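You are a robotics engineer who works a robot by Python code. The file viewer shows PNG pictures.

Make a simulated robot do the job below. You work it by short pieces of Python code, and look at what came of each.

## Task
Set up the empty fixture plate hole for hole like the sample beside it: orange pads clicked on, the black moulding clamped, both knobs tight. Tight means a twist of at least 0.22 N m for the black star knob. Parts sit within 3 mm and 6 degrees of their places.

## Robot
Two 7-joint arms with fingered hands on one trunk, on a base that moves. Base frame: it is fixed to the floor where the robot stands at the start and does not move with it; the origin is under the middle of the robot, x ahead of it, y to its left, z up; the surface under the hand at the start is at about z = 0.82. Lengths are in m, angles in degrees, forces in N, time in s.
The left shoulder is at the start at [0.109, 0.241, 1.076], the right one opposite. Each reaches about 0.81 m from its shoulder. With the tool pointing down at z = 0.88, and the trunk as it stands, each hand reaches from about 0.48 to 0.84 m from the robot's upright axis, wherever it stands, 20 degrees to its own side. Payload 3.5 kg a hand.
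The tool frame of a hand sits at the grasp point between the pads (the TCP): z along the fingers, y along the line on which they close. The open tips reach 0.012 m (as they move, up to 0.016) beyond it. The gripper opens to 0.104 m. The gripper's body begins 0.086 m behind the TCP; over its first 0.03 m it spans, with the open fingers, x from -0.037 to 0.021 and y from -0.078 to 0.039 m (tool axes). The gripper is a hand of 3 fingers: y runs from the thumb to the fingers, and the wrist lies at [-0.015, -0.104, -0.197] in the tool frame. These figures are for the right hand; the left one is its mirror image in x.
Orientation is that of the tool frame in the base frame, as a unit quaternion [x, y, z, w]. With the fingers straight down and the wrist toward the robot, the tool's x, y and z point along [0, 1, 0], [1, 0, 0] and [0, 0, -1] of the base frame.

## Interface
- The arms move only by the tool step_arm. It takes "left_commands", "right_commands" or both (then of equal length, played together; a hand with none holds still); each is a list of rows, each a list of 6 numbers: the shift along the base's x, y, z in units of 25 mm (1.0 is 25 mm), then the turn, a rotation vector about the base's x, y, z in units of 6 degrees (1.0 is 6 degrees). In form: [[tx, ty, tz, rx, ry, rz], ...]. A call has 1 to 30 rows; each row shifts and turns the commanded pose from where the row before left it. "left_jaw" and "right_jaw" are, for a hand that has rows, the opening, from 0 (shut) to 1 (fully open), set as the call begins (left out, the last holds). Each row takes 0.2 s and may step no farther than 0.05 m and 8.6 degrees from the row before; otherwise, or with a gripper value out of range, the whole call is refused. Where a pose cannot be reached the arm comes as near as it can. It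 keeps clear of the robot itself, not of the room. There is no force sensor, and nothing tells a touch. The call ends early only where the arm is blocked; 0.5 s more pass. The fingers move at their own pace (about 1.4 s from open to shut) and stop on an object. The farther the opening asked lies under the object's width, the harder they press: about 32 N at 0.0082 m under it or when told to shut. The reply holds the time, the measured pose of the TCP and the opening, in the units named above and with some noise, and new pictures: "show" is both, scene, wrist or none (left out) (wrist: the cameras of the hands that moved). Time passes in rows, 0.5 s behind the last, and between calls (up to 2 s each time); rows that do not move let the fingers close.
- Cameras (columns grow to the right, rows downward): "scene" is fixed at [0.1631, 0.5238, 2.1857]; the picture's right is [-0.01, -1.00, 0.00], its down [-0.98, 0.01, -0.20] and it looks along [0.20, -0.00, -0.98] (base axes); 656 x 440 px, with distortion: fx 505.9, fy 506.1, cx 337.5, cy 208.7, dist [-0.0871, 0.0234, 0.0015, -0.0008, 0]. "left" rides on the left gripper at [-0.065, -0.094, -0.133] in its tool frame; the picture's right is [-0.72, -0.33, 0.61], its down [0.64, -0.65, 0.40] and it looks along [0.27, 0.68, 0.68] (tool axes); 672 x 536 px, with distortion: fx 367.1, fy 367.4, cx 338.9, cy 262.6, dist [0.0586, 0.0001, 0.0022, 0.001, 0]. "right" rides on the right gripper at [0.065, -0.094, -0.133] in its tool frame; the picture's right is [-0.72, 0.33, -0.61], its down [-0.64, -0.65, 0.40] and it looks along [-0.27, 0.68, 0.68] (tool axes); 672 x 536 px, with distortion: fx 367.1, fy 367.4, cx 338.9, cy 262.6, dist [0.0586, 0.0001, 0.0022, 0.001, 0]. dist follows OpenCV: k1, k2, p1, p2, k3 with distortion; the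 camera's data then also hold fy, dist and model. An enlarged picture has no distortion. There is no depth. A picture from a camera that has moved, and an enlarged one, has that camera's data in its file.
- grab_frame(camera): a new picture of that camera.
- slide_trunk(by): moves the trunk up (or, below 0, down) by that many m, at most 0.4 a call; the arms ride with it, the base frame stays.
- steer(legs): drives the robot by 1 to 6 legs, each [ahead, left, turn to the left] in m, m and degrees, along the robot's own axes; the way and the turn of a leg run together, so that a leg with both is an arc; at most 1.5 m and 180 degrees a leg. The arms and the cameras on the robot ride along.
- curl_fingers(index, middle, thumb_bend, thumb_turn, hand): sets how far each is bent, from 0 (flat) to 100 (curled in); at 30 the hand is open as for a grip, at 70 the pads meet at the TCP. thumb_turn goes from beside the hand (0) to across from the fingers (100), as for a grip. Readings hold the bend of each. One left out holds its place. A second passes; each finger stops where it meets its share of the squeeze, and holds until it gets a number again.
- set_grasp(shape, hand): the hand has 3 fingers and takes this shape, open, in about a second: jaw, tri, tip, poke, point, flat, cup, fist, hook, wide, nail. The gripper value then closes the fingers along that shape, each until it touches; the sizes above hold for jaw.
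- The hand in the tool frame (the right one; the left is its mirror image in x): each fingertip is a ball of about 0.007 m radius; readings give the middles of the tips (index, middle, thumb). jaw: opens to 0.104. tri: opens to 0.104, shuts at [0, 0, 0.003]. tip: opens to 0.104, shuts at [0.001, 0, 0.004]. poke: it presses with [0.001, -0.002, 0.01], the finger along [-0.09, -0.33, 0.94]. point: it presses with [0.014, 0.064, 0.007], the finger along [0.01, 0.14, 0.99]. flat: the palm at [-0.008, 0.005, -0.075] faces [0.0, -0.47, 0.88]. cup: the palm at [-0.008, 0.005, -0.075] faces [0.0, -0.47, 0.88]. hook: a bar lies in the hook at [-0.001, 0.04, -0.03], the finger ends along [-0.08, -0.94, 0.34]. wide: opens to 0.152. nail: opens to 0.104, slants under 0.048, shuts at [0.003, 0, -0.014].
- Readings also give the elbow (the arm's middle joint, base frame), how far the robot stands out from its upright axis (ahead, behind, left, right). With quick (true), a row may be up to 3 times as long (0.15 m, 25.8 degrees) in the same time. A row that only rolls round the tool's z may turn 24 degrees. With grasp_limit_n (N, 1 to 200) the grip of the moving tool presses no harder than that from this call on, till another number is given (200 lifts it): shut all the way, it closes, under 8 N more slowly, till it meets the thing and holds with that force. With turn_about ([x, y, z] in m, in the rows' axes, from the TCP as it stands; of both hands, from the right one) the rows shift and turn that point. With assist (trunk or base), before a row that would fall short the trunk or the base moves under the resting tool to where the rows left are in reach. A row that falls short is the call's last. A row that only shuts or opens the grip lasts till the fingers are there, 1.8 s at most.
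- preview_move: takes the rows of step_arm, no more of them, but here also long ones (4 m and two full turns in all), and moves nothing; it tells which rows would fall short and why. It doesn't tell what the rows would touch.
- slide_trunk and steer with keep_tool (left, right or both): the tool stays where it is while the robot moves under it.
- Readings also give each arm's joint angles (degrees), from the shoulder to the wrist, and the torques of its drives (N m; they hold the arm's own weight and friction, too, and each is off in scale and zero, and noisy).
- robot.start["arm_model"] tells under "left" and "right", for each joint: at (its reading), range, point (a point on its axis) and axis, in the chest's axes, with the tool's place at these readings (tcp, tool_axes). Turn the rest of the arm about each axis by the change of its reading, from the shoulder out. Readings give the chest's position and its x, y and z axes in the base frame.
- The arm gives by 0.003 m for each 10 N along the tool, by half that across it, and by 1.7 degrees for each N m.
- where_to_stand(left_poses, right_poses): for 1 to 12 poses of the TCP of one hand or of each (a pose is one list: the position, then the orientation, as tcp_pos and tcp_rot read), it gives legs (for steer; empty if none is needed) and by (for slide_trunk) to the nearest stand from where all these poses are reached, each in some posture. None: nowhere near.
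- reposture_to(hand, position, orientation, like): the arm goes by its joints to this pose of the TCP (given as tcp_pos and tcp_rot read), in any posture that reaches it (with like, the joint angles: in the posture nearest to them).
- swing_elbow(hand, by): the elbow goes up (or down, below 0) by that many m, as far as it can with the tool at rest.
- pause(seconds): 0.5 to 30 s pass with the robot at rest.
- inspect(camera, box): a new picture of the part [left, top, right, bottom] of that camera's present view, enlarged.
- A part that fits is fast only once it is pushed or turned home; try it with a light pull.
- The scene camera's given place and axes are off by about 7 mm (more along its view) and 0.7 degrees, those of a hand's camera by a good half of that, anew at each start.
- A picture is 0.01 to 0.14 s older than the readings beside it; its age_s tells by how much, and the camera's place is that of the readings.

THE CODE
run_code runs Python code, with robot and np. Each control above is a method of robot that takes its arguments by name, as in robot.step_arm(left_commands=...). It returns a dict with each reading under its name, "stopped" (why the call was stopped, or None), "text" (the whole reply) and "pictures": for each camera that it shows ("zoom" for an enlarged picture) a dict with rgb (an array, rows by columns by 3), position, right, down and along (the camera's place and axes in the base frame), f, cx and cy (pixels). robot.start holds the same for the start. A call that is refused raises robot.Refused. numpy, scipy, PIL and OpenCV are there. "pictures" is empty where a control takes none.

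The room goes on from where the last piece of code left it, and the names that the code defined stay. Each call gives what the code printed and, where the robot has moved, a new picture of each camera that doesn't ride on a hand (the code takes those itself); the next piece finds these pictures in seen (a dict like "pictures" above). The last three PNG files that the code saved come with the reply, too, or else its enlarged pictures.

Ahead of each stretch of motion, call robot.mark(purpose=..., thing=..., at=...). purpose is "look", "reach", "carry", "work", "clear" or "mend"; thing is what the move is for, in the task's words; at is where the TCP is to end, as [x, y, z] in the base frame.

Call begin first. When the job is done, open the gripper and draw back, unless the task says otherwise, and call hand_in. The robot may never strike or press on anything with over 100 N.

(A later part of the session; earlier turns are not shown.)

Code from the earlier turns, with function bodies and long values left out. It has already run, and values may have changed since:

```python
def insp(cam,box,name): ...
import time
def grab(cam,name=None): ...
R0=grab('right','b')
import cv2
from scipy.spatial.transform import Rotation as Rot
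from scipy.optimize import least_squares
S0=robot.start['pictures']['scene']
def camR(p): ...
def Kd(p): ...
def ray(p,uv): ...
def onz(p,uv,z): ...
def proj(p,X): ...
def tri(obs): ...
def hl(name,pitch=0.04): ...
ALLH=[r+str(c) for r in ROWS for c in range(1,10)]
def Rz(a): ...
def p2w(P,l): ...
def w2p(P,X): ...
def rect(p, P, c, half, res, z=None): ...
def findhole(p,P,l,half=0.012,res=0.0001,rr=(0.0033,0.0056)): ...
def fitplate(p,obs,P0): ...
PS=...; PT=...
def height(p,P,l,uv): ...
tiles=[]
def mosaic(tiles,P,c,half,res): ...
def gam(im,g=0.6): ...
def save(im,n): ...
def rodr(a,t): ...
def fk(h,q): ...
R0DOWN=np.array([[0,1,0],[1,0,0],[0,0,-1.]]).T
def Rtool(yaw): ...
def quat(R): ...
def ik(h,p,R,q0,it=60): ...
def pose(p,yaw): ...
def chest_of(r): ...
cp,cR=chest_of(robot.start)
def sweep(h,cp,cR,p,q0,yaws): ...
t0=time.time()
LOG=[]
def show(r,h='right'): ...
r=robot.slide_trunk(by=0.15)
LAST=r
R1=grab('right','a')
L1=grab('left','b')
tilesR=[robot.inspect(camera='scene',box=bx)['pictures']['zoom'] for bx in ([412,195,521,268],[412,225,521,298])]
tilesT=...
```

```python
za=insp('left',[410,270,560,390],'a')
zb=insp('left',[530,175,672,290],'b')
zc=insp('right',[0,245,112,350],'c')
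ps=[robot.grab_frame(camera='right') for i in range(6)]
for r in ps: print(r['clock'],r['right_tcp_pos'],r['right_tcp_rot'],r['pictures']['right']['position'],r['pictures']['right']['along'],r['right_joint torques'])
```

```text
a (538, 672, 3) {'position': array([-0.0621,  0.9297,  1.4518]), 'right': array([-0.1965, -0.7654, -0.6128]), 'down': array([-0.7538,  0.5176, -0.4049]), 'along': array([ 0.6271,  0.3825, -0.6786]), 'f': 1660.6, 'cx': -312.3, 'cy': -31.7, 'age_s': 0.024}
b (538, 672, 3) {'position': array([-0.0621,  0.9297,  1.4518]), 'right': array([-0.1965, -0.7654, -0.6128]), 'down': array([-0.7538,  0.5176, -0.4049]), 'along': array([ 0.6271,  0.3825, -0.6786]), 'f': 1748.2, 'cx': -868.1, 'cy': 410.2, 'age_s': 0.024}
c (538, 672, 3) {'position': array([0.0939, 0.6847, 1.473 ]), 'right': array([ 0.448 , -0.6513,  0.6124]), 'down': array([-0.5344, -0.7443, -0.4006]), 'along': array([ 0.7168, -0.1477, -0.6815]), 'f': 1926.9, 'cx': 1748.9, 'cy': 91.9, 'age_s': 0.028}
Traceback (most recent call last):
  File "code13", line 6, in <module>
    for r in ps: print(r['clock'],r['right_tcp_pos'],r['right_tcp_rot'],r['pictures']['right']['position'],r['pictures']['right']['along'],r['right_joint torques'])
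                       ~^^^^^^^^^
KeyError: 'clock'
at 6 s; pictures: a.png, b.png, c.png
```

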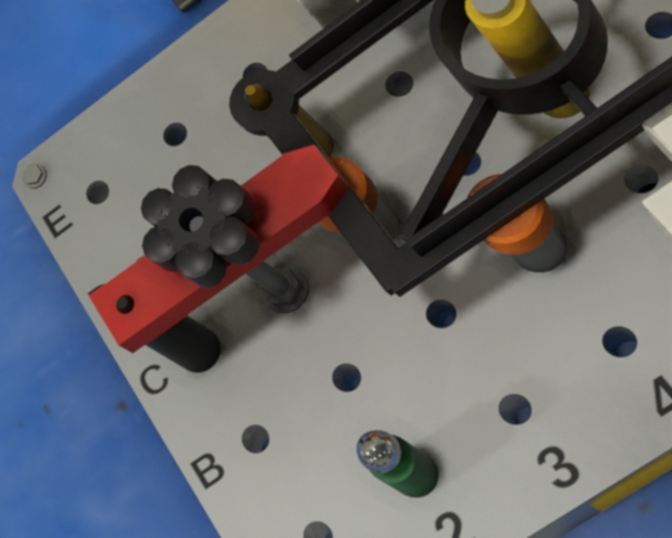

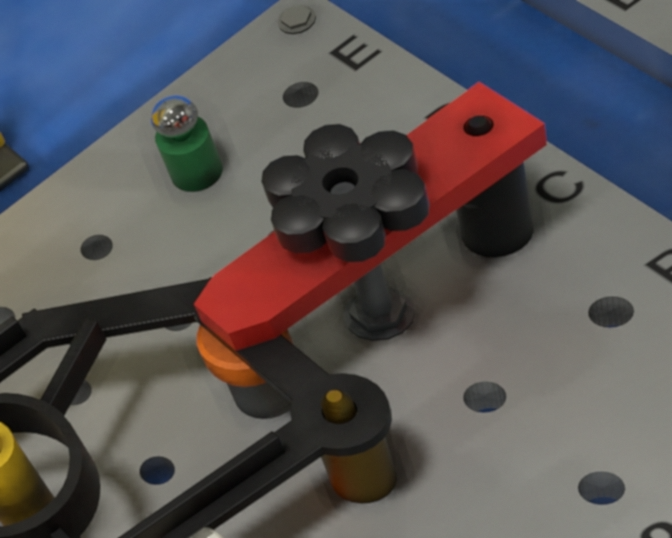

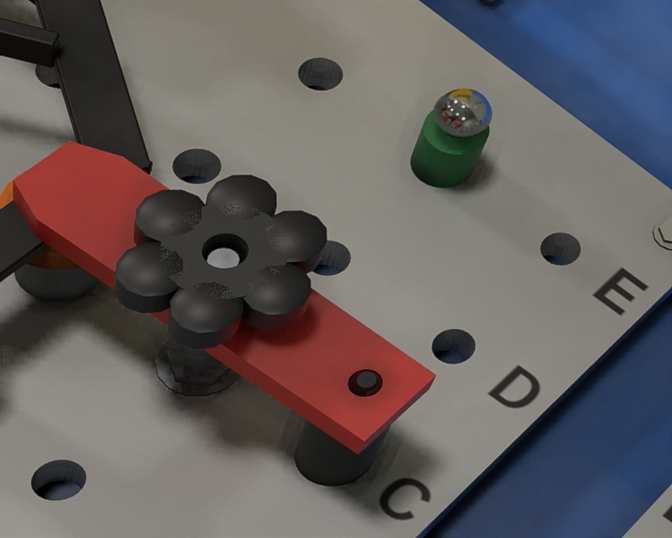

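```python
print(ps[0].keys(), ps[0]['text'])
for r in ps: print(r['pictures']['right']['position'],r['pictures']['right']['along'],r['pictures']['right']['right'])
print(LAST['right_tcp_pos'],LAST['right_tcp_rot'])
def tile(cam,box): return robot.inspect(camera=cam,box=[int(b) for b in box])['pictures']['zoom']
def tiles_over(cam,box,w=150,h=120,ov=25):
    x0,y0,x1,y1=box
    nx=max(1,int(np.ceil((x1-x0-ov)/(w-ov))));ny=max(1,int(np.ceil((y1-y0-ov)/(h-ov))))
    out=[]
    for y in np.linspace(y0,max(y0,y1-h),ny):
        for x in np.linspace(x0,max(x0,x1-w),nx): out.append(tile(cam,[x,y,x+w,y+h]))
    return out
tR1=tiles_over('right',[0,290,300,536]); tR1s=tiles_over('right',[0,200,150,420]); tL1=tiles_over('left',[405,165,672,420])
def holes_in(ts,P,half=0.012):
    out=[]
    for t in ts:
        for n in ALLH:
            v=findhole(t,P,hl(n),half=half)
            if v: out.append((t,n,v))
    return out
t0=time.time()
oR1=holes_in(tR1,PT,0.016);oR1s=holes_in(tR1s,PS,0.016);oL1=holes_in(tL1,PS,0.016);oST=holes_in(tilesT,PT);oSS=holes_in(tiles,PS)
for o in (oR1,oR1s,oL1,oST,oSS): print(len(o),np.mean([v['off'] for t,n,v in o],0),np.mean([v['r'] for t,n,v in o]))
print(time.time()-t0)
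```

```text
dict_keys(['stopped', 'text', 'taken', 'pictures']) taken
[0.0939 0.6847 1.473 ] [ 0.7168 -0.1477 -0.6815] [ 0.448  -0.6513  0.6124]
[0.0939 0.6847 1.473 ] [ 0.7168 -0.1477 -0.6815] [ 0.448  -0.6513  0.6124]
[0.0939 0.6847 1.473 ] [ 0.7168 -0.1477 -0.6815] [ 0.448  -0.6513  0.6124]
[0.0939 0.6847 1.473 ] [ 0.7168 -0.1477 -0.6815] [ 0.448  -0.6513  0.6124]
[0.0939 0.6847 1.473 ] [ 0.7168 -0.1477 -0.6815] [ 0.448  -0.6513  0.6124]
[0.0939 0.6847 1.473 ] [ 0.7168 -0.1477 -0.6815] [ 0.448  -0.6513  0.6124]
[0.1962, 0.6382, 1.339] [0.643, 0.765, -0.002, 0.0]
89 [0.0037 0.0007] 0.005318750300514738
12 [-0.0004  0.0029] 0.005343116025655115
22 [ 0.0031 -0.0018] 0.005265435240378794
82 [ 0.0002 -0.0002] 0.005196164565416889
28 [ 0.0001 -0.0001] 0.005189599123147557
11.825204133987427
at 6 s; pictures: 064_zoom.png, 065_zoom.png, 066_zoom.png
```

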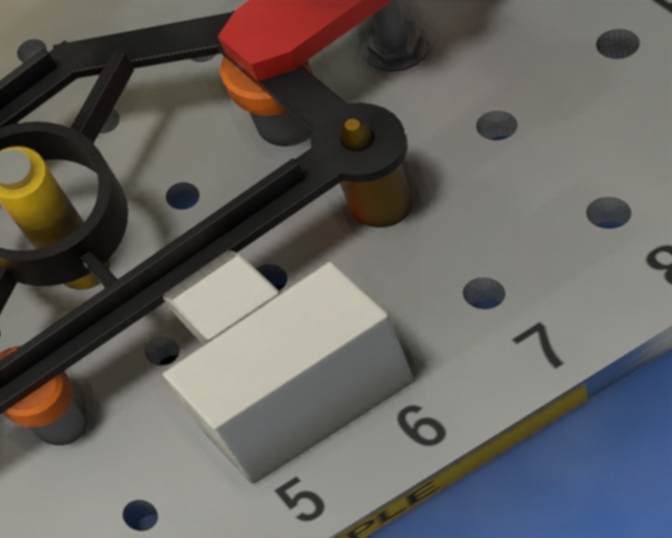

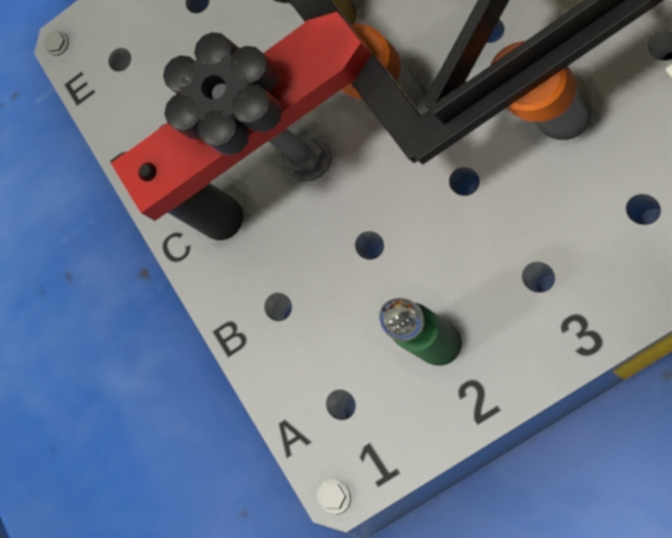

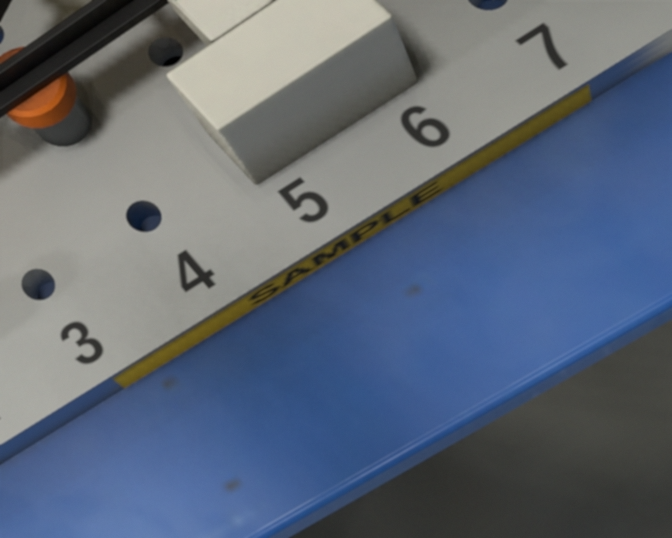

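```python
def corr(p,d):
    # d: translation (base axes) and rotvec (base axes) correction of a picture's camera
    q=dict(p);R=Rot.from_rotvec(d[3:]).as_matrix()@camR(p)
    q['position']=np.array(p['position'])+d[:3];q['right'],q['down'],q['along']=R.T
    return q
def setcam(p,c):
    q=dict(p)
    for k in ('position','right','down','along'): q[k]=c[k]
    return q
def nrm(t,uv):
    K,d=Kd(t); return cv2.undistortPoints(np.array(uv,float).reshape(-1,1,2),K,d).reshape(2)
def pnp(p,X,N,prior=(0.02,0.03)):
    X=np.array(X);N=np.array(N)
    def f(d):
        q=corr(p,d);c=(X-q['position'])@camR(q)
        return np.r_[((c[:,:2]/c[:,2:]-N)*c[:,2:]/0.0001).ravel(),d[:3]/prior[0],d[3:]/prior[1]]
    s=least_squares(f,np.zeros(6),loss='soft_l1',x_scale=0.001)
    return corr(p,s.x),s.x,np.sqrt(np.mean(s.fun[:-6]**2))*0.1
PT=np.array([0.284,0.528,0.836,np.radians(-81.0)])
def XN(o,P): return [p2w(P,hl(n)) for t,n,v in o],[nrm(t,v['uv']) for t,n,v in o]
for du in (0.42,):
    PS=np.r_[p2w(PT,[-du,0,0]),PT[3]]
    X,N=XN(oST,PT);X2,N2=XN(oSS,PS);cS,d,e=pnp(S0,X+X2,N+N2);print('scene',d[:3],np.degrees(d[3:]),e)
    X,N=XN(oR1,PT);X2,N2=XN(oR1s,PS);cR1,d,e=pnp(R1,X+X2,N+N2);print('R1',d[:3],np.degrees(d[3:]),e)
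    X,N=XN(oL1,PS);cL1,d,e=pnp(L1,X,N);print('L1',d[:3],np.degrees(d[3:]),e)
for nm,l,obs in [('knob top',hl('C8'),[(setcam(zc,cR1),(225,249)),(setcam(zb,cL1),(340,180))]),
             ('stud top',hl('C8'),[(setcam(zc,cR1),(223,257)),(setcam(zb,cL1),(343,191))]),
             ('heel tip',hl('C9'),[(setcam(zc,cR1),(367,380)),(setcam(zb,cL1),(478,122))]),
             ('ball',hl('E8'),[(setcam(zc,cR1),(463,112)),(setcam(zb,cL1),(174,117))]),
             ('strap tail +v top',None,[(setcam(zc,cR1),(435,377)),(setcam(zb,cL1),(479,83))]),
             ('strap tail -v top',None,[(setcam(zc,cR1),(364,442)),(setcam(zb,cL1),(545,124))]),
             ('strap tail -v bot',None,[(setcam(zc,cR1),(360,454)),(setcam(zb,cL1),(546,146))]),
             ('strap nose -v top',None,[(setcam(zc,cR1),(13,183)),(setcam(zb,cL1),(195,304))]),
             ]:
    X,e=tri(obs);print(nm,w2p(PS,X),np.round(e,4))
```

```text
scene [-0.0026 -0.0063  0.0055] [ 0.215  -0.0102  0.0068] 0.044421791825490664
R1 [-0.0032 -0.0003 -0.0057] [ 0.0007 -0.2036  0.1937] 0.029261306897747974
L1 [ 0.0035  0.003  -0.0054] [-0.0384 -0.0844 -0.1543] 0.027122178686771456
knob top [ 0.12   -0.      0.0869] [0.0001 0.0001]
stud top [0.1199 0.     0.0807] [0.0002 0.0002]
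heel tip [0.1602 0.0001 0.0662] [0.0001 0.0001]
ball [0.12   0.0802 0.0372] [0.0001 0.0001]
strap tail +v top [0.1701 0.0108 0.0636] [0.0002 0.0002]
strap tail -v top [ 0.1702 -0.0111  0.0638] [0. 0.]
strap tail -v bot [ 0.1702 -0.0104  0.0509] [0. 0.]
strap nose -v top [ 0.0744 -0.0046  0.0743] [0.0061 0.0061]
at 6 s; pictures: none, as the robot has not moved
```

```python
def circ(P,l,r,z,n=60):
    a=np.linspace(0,2*np.pi,n);return p2w(P,np.c_[l[0]+r*np.cos(a),l[1]+r*np.sin(a),np.full(n,z)])
def boxl(P,c,hx,hy,z): return p2w(P,np.array([[c[0]+a*hx,c[1]+b*hy,z] for a,b in((1,1),(1,-1),(-1,-1),(-1,1),(1,1))]))
def over(p,curves,name=None,sc=2,g=0.65,col=(0,255,0)):
    im=cv2.resize(gam(p['rgb'],g),None,fx=sc,fy=sc,interpolation=cv2.INTER_CUBIC)
    for c in curves:
        uv=(np.atleast_2d(proj(p,c))+0.5)*sc-0.5
        if np.abs(uv).max()>2e4: continue
        if len(uv)==1: cv2.drawMarker(im,tuple(int(round(x)) for x in uv[0]),(255,0,0),cv2.MARKER_CROSS,10,1)
        else: cv2.polylines(im,[np.round(uv*16).astype(np.int32)],False,col,1,cv2.LINE_AA,4)
    if name: save(im,name)
    return im
def fitcirc(p,P,l,uvs,r0=0.009,z0=0.03):
    def f(x):
        X=w2p(P,onz(p,uvs,P[2]+x[1]));return (np.hypot(X[:,0]-l[0],X[:,1]-l[1])-x[0])*1000
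    s=least_squares(f,[r0,z0]);return s.x,s.fun
ta=setcam(tile('left',[490,250,602,340]),cL1); tb=setcam(tile('left',[540,215,652,305]),cL1)
tc=setcam(tile('scene',[415,225,524,298]),cS)
cv=[circ(PS,hl('B4'),0.012,0.045),circ(PS,hl('B4'),0.012,0.033),circ(PS,hl('B4'),0.009,0),circ(PS,hl('C5'),0.025,0.068),circ(PS,hl('C5'),0.0095,0.085),circ(PS,hl('B7'),0.012,0.051),circ(PS,hl('B7'),0.009,0),circ(PS,hl('B7'),0.002,0.063),boxl(PS,[0.02,-0.08],0.028,0.011,0.05),boxl(PS,[0.02,-0.08],0.028,0.011,0.0),circ(PS,hl('E8'),0.008,0.03),circ(PS,hl('C9'),0.009,0)]
over(ta,cv,'a');over(tb,cv,'b')
RK={'black1':(0.27,-0.01),'grey2':(0.315,-0.01),'green2':(0.36,-0.01),'brass2':(0.405,-0.01),'yellow':(0.45,-0.01),'grey1':(0.27,-0.07),'brass1':(0.315,-0.07),'green1':(0.36,-0.07),'grey3':(0.405,-0.07),'black2':(0.45,-0.07)}
HB=dict(black=0.0515,grey=0.033,green=0.03,brass=0.045,yellow=0.085)
cv=[]
for k,l in RK.items(): cv+=[circ(PT,l,0.009,0),circ(PT,l,0.009,HB[k.rstrip('123')])]
over(tc,cv,'c');
```

```text
at 6 s; pictures: a.png, b.png, c.png
```

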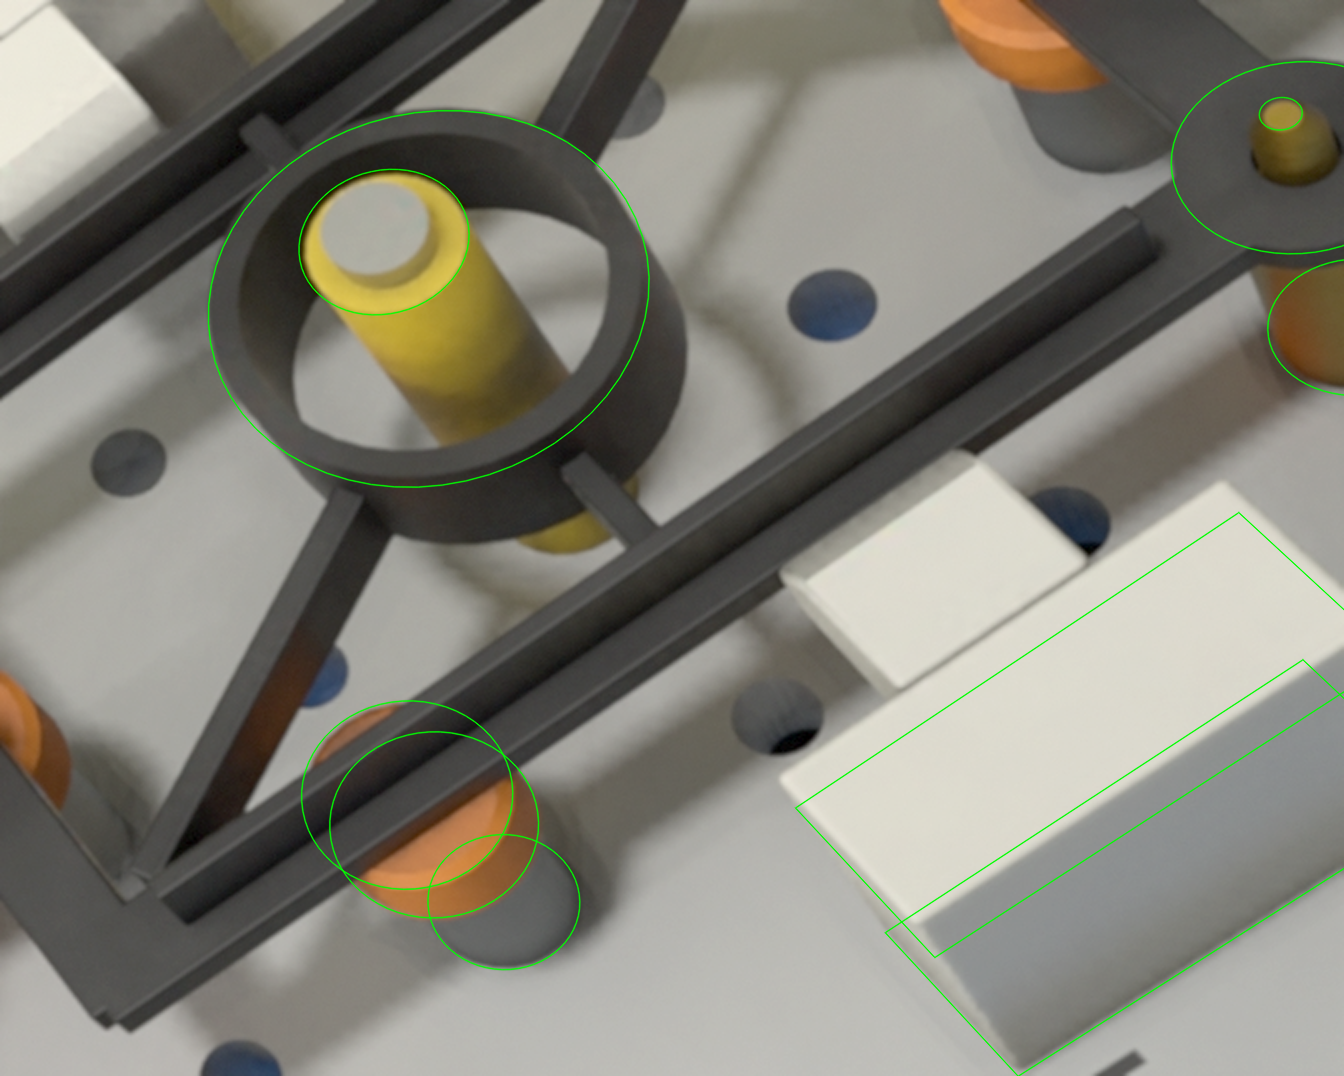

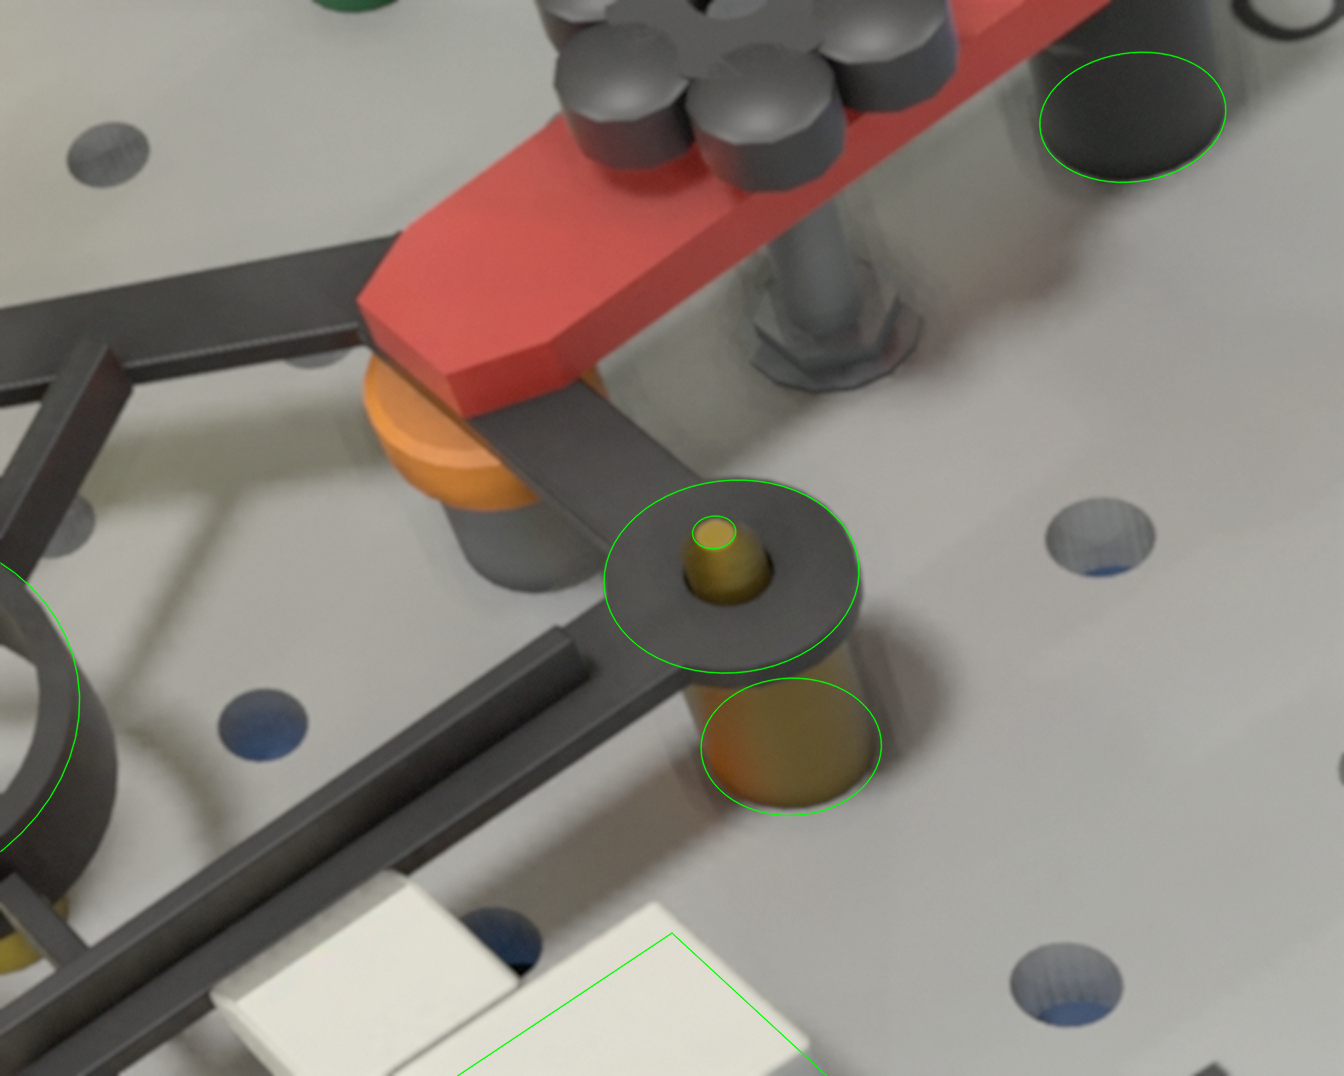

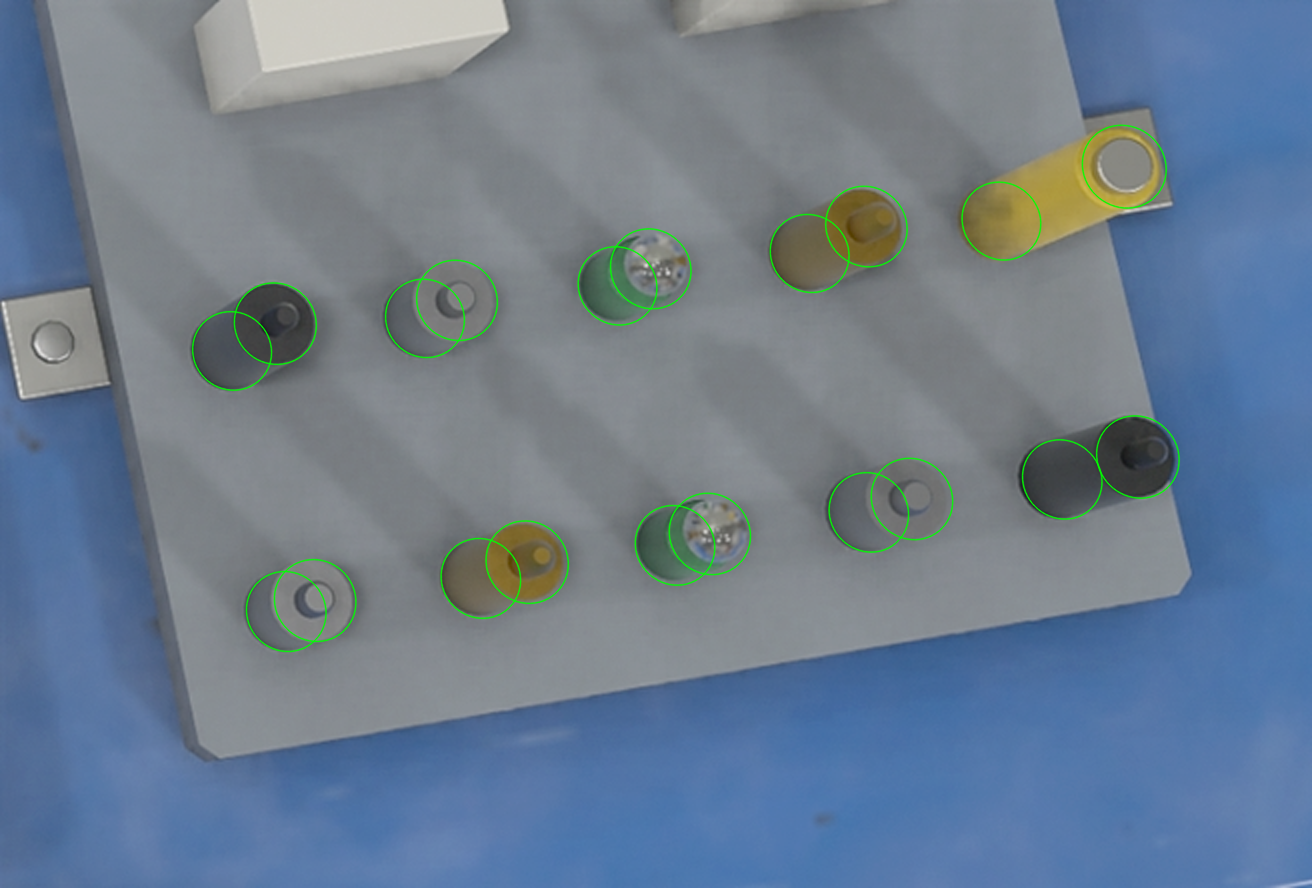

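```python
cp,cR=chest_of(LAST)
def reach(h,r,pts,yaws=(9,)):
    cp,cR=chest_of(r)
    for nm,p in pts.items():
        q0=[30,45,10,80,70,-50,20]
        q,e,mg=ik(h,cR.T@(p-cp),cR.T@Rtool(yaws[0]),q0,it=80)
        if e>0.002: print(nm,'---',round(e,3));continue
        a=sweep(h,cp,cR,p,q,range(yaws[0],360,10));b=sweep(h,cp,cR,p,q,range(yaws[0],-360,-10))
        print(nm,np.round(q),round(mg),b[-1][0] if b else None,a[-1][0] if a else None)
pts={k:p2w(PT,[l[0],l[1],0.025]) for k,l in RK.items() if k in('grey1','yellow','black2','brass2')}
pts.update(blk1=p2w(PT,[0.305,0.055,0.045]),blk2=p2w(PT,[0.415,0.055,0.045]))
pts.update({n:p2w(PT,hl(n)+[0,0,0.025]) for n in('C1','A2','E4','E8','C9','A5')})
pts['pad1']=np.array([0.445,0.578,0.83])
reach('right',LAST,pts)
r2=dict(LAST);r2['chest position']=np.array(LAST['chest position'])+Rz(np.radians(9))@[0.12,-0.03,0]
print();reach('right',r2,pts)
insp('right',[225,400,345,520],'a');insp('right',[330,190,450,300],'b');insp('scene',[225,235,320,330],'c');
```

```text
brass2 [ 26.  54. -14.  79.  55. -55.   0.] 60 -121 69
yellow [ 28.  54. -11.  69.  61. -54. -11.] 61 -111 49
grey1 [ 13.  54. -18. 111.  35. -63.  32.] 33 -121 199
black2 [  7.  59.   2.  85.  63. -52.  -6.] 59 -141 79
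blk1 [ 43.  44. -29.  78.  43. -61.  14.] 54 -101 69
blk2 [ 46.  47. -23.  59.  56. -56. -10.] 57 -91 39
C1 [ 61.  -5. -72.  67.  15. -78.  69.] 18 -21 99
A2 [ 43.   3. -63.  95.   1. -93.  63.] 22 -41 159
E4 [ 60.   6. -59.  63.  18. -68.  51.] 29 -41 79
E8 [ 50.  25. -43.  77.  24. -67.  35.] 48 -71 79
C9 [ 36.  38. -38. 100.  25. -71.  39.] 44 -71 129
A5 [ 33.  20. -50. 112.   4. -91.  53.] 24 -61 229
pad1 --- 0.028

brass2 [-14.  54.  15. 110.  49. -56.  10.] 34 -81 189
yellow [-14.  54.  20. 102.  56. -56.  -1.] 42 -91 169
grey1 [-20.  53.   1. 136.  24. -65.  40.] 8 -111 249
black2 [-21.  39.  36. 111.  55. -65. -11.] 33 -241 189
blk1 [ 16.  57. -19. 112.  38. -64.  33.] 32 -121 199
blk2 [  7.  61.  -4.  98.  54. -55.  12.] 46 -171 109
C1 [ 44.  -7. -70.  88.  -2. -96.  71.] 16 -31 149
A2 [ 13. -10. -57. 109. -31. -98.  48.] 13 -21 239
E4 [ 45.  10. -59.  94.   6. -88.  60.] 27 -81 139
E8 [ 35.  33. -44. 109.  16. -80.  49.] 35 -41 209
C9 [ 19.  43. -36. 127.  14. -81.  51.] 17 -91 239
A5 [  2.   2. -42. 129. -26. -94.  34.] 15 -51 279
pad1 [ 53.   6. -59.  68.  12. -70.  54.] 29 -41 89
a (538, 672, 3) {'position': array([0.0939, 0.6847, 1.473 ]), 'right': array([ 0.448 , -0.6513,  0.6124]), 'down': array([-0.5344, -0.7443, -0.4006]), 'along': array([ 0.7168, -0.1477, -0.6815]), 'f': 1728.7, 'cx': 586.2, 'cy': -636.3, 'age_s': 0.028}
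b (538, 672, 3) {'position': array([0.0939, 0.6847, 1.473 ]), 'right': array([ 0.448 , -0.6513,  0.6124]), 'down': array([-0.5344, -0.7443, -0.4006]), 'along': array([ 0.7168, -0.1477, -0.6815]), 'f': 1798.7, 'cx': 87.1, 'cy': 354.8, 'age_s': 0.028}
c (444, 656, 3) {'position': array([0.1631, 0.5238, 2.1857]), 'right': array([-0.0093, -1.    ,  0.    ]), 'down': array([-0.9789,  0.0091, -0.2042]), 'along': array([ 0.2042, -0.0019, -0.9789]), 'f': 2343.0, 'cx': 631.0, 'cy': -122.1, 'age_s': 0.04}
at 6 s; pictures: a.png, b.png, c.png
```

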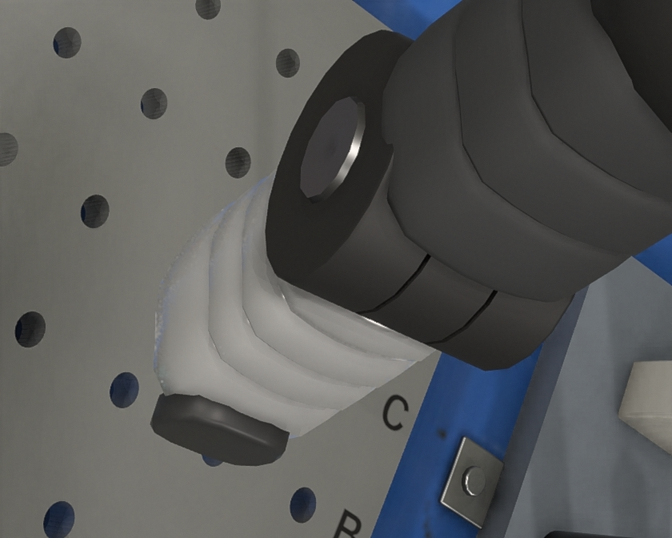

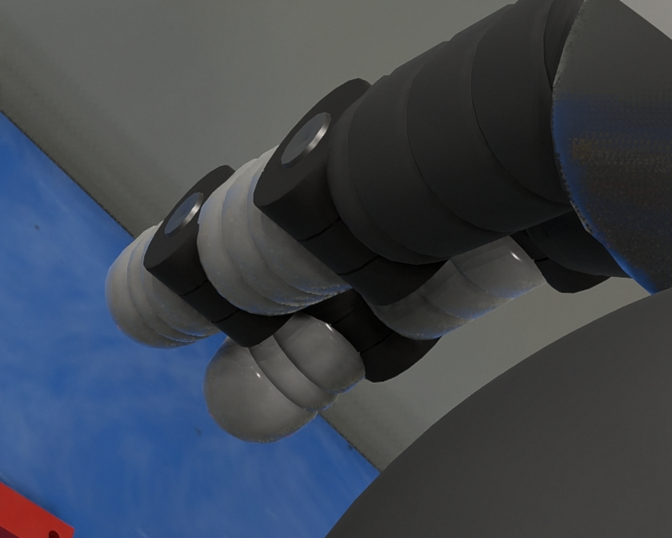

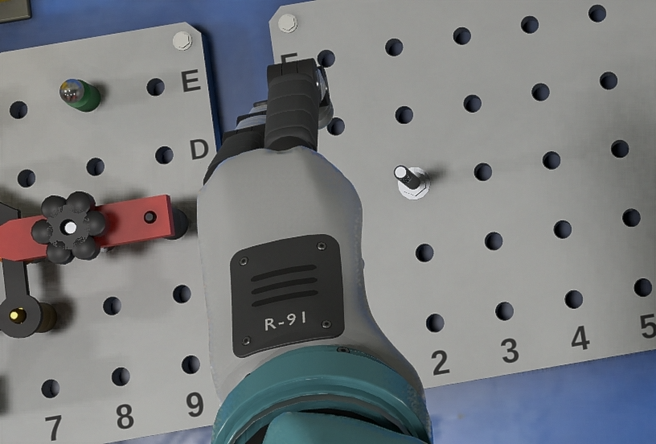

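```python
CMD={}
def sync(r,h='right'):
    CMD[h]=[np.array(r[h+'_tcp_pos'],float),Rot.from_quat(r[h+'_tcp_rot']).as_matrix()]
def mkrows(h,wps,acc=0.02):
    # wps: list of (pos, R or yaw or None, max step m); smooth speed profile along the polyline
    p,R=CMD[h];segs=[]
    for w in wps:
        p2=np.array(w[0],float);R2=R if w[1] is None else (Rtool(w[1]) if np.isscalar(w[1]) else w[1])
        vm=w[2] if len(w)>2 else 0.045
        rv=Rot.from_matrix(R2@R.T).as_rotvec();ang=np.degrees(np.linalg.norm(rv));d=np.linalg.norm(p2-p)
        Ln=max(d,ang/8.2*min(vm,0.045),1e-6)
        segs.append((p,R,p2,rv,Ln,vm));p,R=p2,R2
    tot=sum(s[4] for s in segs);ss=np.linspace(0,tot,2001);cum=np.cumsum([0]+[s[4] for s in segs])
    idx=np.clip(np.searchsorted(cum,ss,side='right')-1,0,len(segs)-1)
    v=np.array([segs[i][5] for i in idx]);ds=tot/2000
    v[0]=min(v[0],acc*0.6);v[-1]=min(v[-1],acc*0.3)
    for i in range(1,2001): v[i]=min(v[i],np.sqrt(v[i-1]**2+2*acc*ds))
    for i in range(1999,-1,-1): v[i]=min(v[i],np.sqrt(v[i+1]**2+2*acc*ds))
    T=np.r_[0,np.cumsum(ds/(0.5*(v[1:]+v[:-1])))];n=max(1,int(np.ceil(T[-1]-1e-3)))
    sk=np.interp(np.arange(1,n+1)*T[-1]/n,T,ss);out=[];p,R=CMD[h];poses=[]
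    for s in sk:
        i=min(np.searchsorted(cum,s,side='right')-1,len(segs)-1);a,Ra,b,rv,Ln,_=segs[i];f=min(1,(s-cum[i])/Ln)
        p2=a+(b-a)*f;R2=Rot.from_rotvec(rv*f).as_matrix()@Ra
        out.append([float(x) for x in np.r_[(p2-p)/0.025,np.degrees(Rot.from_matrix(R2@R.T).as_rotvec())/6]]);p,R=p2,R2;poses.append((p,R))
    return out,poses
def run(h,rows,poses,jaw=None,quiet=False,**kw):
    global LAST
    for i in range(0,len(rows),30):
        a={h+'_commands':rows[i:i+30]}
        if jaw is not None and i==0:a[h+'_jaw']=float(jaw)
        r=robot.step_arm(**a,**kw);LAST=r
        CMD[h]=list(poses[min(i+30,len(rows))-1])
        LOG.append((h,CMD[h][0].copy(),CMD[h][1].copy(),{k:v for k,v in r.items() if k!='pictures'}))
        if r['stopped']: print('STOPPED',r['stopped']);break
    if not quiet: rep(h)
    return r
def rep(h='right'):
    r=LAST;R=Rot.from_quat(r[h+'_tcp_rot']).as_matrix()
    print('t',r['clock'],'tcp(plate) mm',np.round(w2p(PT,r[h+'_tcp_pos'])*1000,1),'read-cmd mm',np.round((r[h+'_tcp_pos']-CMD[h][0])*1000,1),'deg',np.round(np.degrees(Rot.from_matrix(R@CMD[h][1].T).as_rotvec()),2),'w',r[h+'_gripper_width'])
    print('   tips',r[h+'_fingertips'],'q',r[h+'_joint angles'],'tq',r[h+'_joint torques'],'chestz',r['chest position'][2])
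def go(h,wps,jaw=None,pre=0,post=0,**kw):
    rows,poses=mkrows(h,wps);z=[[0.]*6]
    rows=z*pre+rows+z*post;poses=[tuple(CMD[h])]*pre+poses+[poses[-1]]*post
    return run(h,rows,poses,jaw,**kw)
def prev(h,wps):
    rows,poses=mkrows(h,wps);print(len(rows),'rows',robot.preview_move(**{h+'_commands':rows[:30]})['text'])
def W(u,v,z): return p2w(PT,[u,v,z])
sync(LAST);sync(LAST,'left');CMD['right'][1]=Rtool(9.9)
wps=[(W(0.2725,-0.07,0.085),9.0)]
prev('right',wps)
```

```text
15 rows every row is in reach
right fingertips at the last pose, as now bent (base frame): [[0.314, 0.262, 0.92], [0.317, 0.246, 0.919], [0.199, 0.238, 0.921]]
at 6 s; pictures: scene
```

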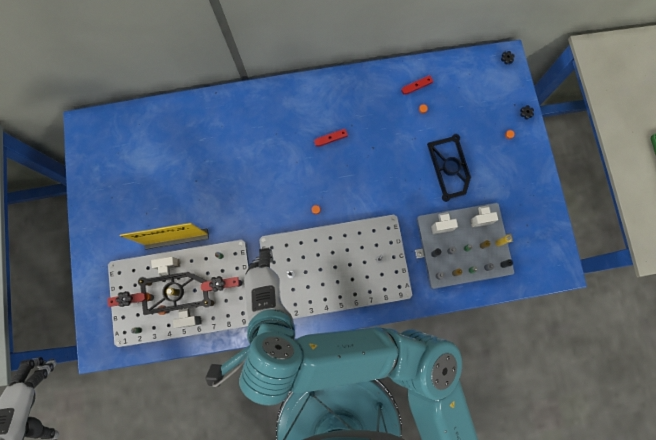

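```python
tipA=tile('right',[330,195,442,285]); tipB=tile('right',[225,425,337,515]); rd1=LAST
robot.mark(purpose='reach',thing='grey post in the rack',at=list(map(float,W(0.2675,-0.07,0.024))))
r=go('right',[(W(0.2675,-0.07,0.085),9.0)],jaw=0.33)
R2=grab('right','a'); rd2=r
tipC=insp('right',[260,260,400,410],'b')
```

```text
t 9.4 tcp(plate) mm [266.5 -68.9  88.5] read-cmd mm [0.9 1.2 3.5] deg [ 0.09 -0.07  0.17] w 0.0347
   tips [[0.0061, 0.0238, 0.0037], [-0.0105, 0.0233, 0.0031], [0.0004, -0.0247, 0.0033]] q [79.2, 76.6, -92.9, 117.2, 44.9, -50.5, 58.8] tq [7.64, 2.91, 6.27, 0.51, -0.37, 0.39, -0.06] chestz 1.2329
b (538, 672, 3) {'position': array([0.1531, 0.302 , 1.0577]), 'right': array([ 0.435 , -0.6585,  0.6142]), 'down': array([-0.5418, -0.7362, -0.4055]), 'along': array([ 0.7191, -0.1564, -0.677 ]), 'f': 1331.7, 'cx': 368.0, 'cy': 9.4, 'age_s': 0.016}
at 9 s; pictures: scene, a.png, b.png
```

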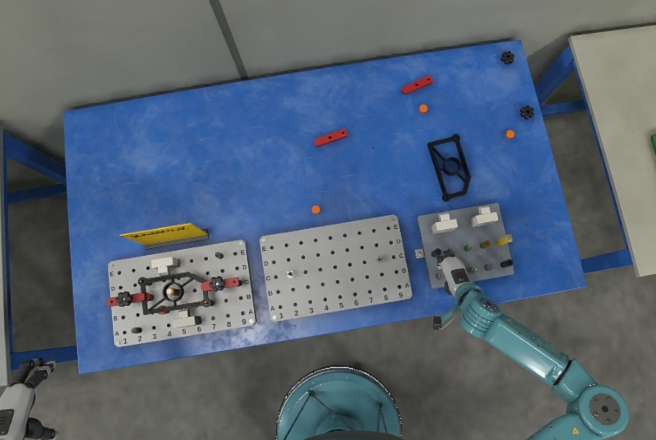

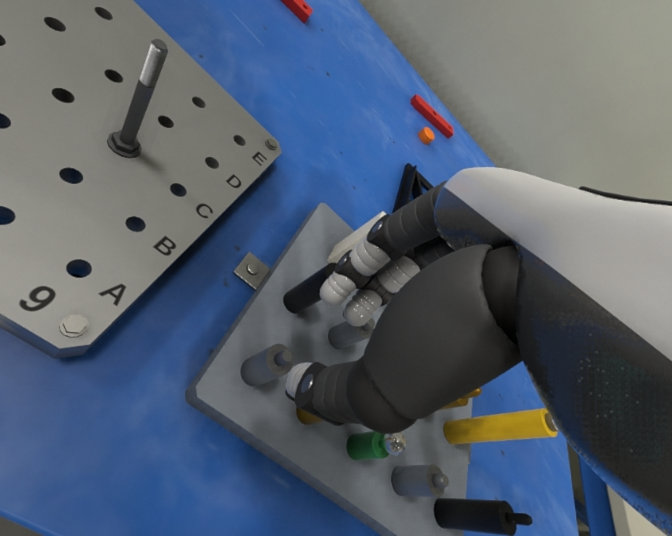

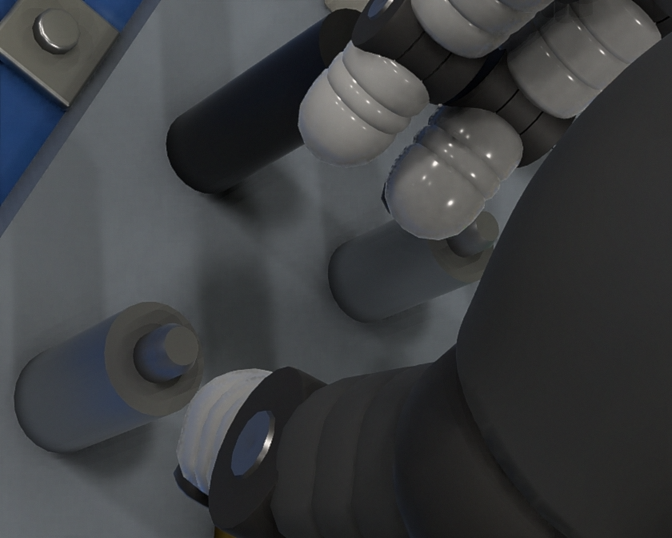

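```python
R2b=grab('right'); print(R2['position'],R2b['position'],R2b['along'])
def holes_near(ts,P,half=0.010,names=None):
    out=[]
    for t in ts:
        H,Wd=t['rgb'].shape[:2]
        nm=names or ALLH
        Xs=p2w(P,np.array([hl(n) for n in nm]));front=((Xs-t['position'])@np.array(t['along']))>0.03
        uv=np.atleast_2d(proj(t,Xs))
        for n,u,fr in zip(nm,uv,front):
            if fr and 0<u[0]<Wd and 0<u[1]<H:
                v=findhole(t,P,hl(n),half=half)
                if v: out.append((t,n,v))
    return out
tR2=tiles_over('right',[0,0,280,310],w=160,h=128,ov=40)
oR2=holes_near(tR2,PT,0.012);print(len(oR2),sorted(set(n for t,n,v in oR2)))
cR2,d,e=pnp(R2b,*XN(oR2,PT));print(d[:3],np.degrees(d[3:]),e,np.mean([v['r'] for t,n,v in oR2]))
tipC=tile('right',[290,245,402,335])
def tool_of(r,h='right'): return np.array(r[h+'_tcp_pos']),Rot.from_quat(r[h+'_tcp_rot']).as_matrix()
for rd,c in ((rd1,R1),(rd2,R2),(robot.start,R0)):
    p,R=tool_of(rd);print((c['position']-p)@R,(R.T@camR(c)).T.ravel())
def ballcurve(p,X,r):
    v=X-p['position'];D=np.linalg.norm(v);v=v/D;a=np.cross(v,[0,0,1.]);a/=np.linalg.norm(a);b=np.cross(v,a);t=np.linspace(0,2*np.pi,60)
    return X+r*D/np.sqrt(D*D-r*r)*(np.outer(np.cos(t),a)+np.outer(np.sin(t),b))
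for t,rd,n in ((tipA,rd1,'a'),(tipC,rd2,'b'),(tipB,rd1,'c')):
    p,R=tool_of(rd);over(t,[ballcurve(t,p+R@x,0.007) for x in np.array(rd['right_fingertips'])],n)
```

```text
[0.1531 0.302  1.0577] [0.1531 0.302  1.0577] [ 0.7191 -0.1564 -0.677 ]
1 ['A9']
[-0.0042 -0.0014 -0.0019] [-0.053   0.1364  0.0156] 7.939089432832742e-05 0.005394088711892196
[ 0.0631 -0.0932 -0.1339] [-0.7202  0.3275 -0.6116 -0.6402 -0.6532  0.4043 -0.2671  0.6827  0.6801]
[ 0.0642 -0.0953 -0.1333] [-0.7186  0.3254 -0.6146 -0.641  -0.6529  0.4037 -0.2699  0.684   0.6777]
[ 0.0651 -0.0926 -0.1343] [-0.7181  0.3265 -0.6146 -0.6411 -0.6541  0.4015 -0.2709  0.6823  0.679 ]
at 9 s; pictures: a.png, b.png, c.png
```

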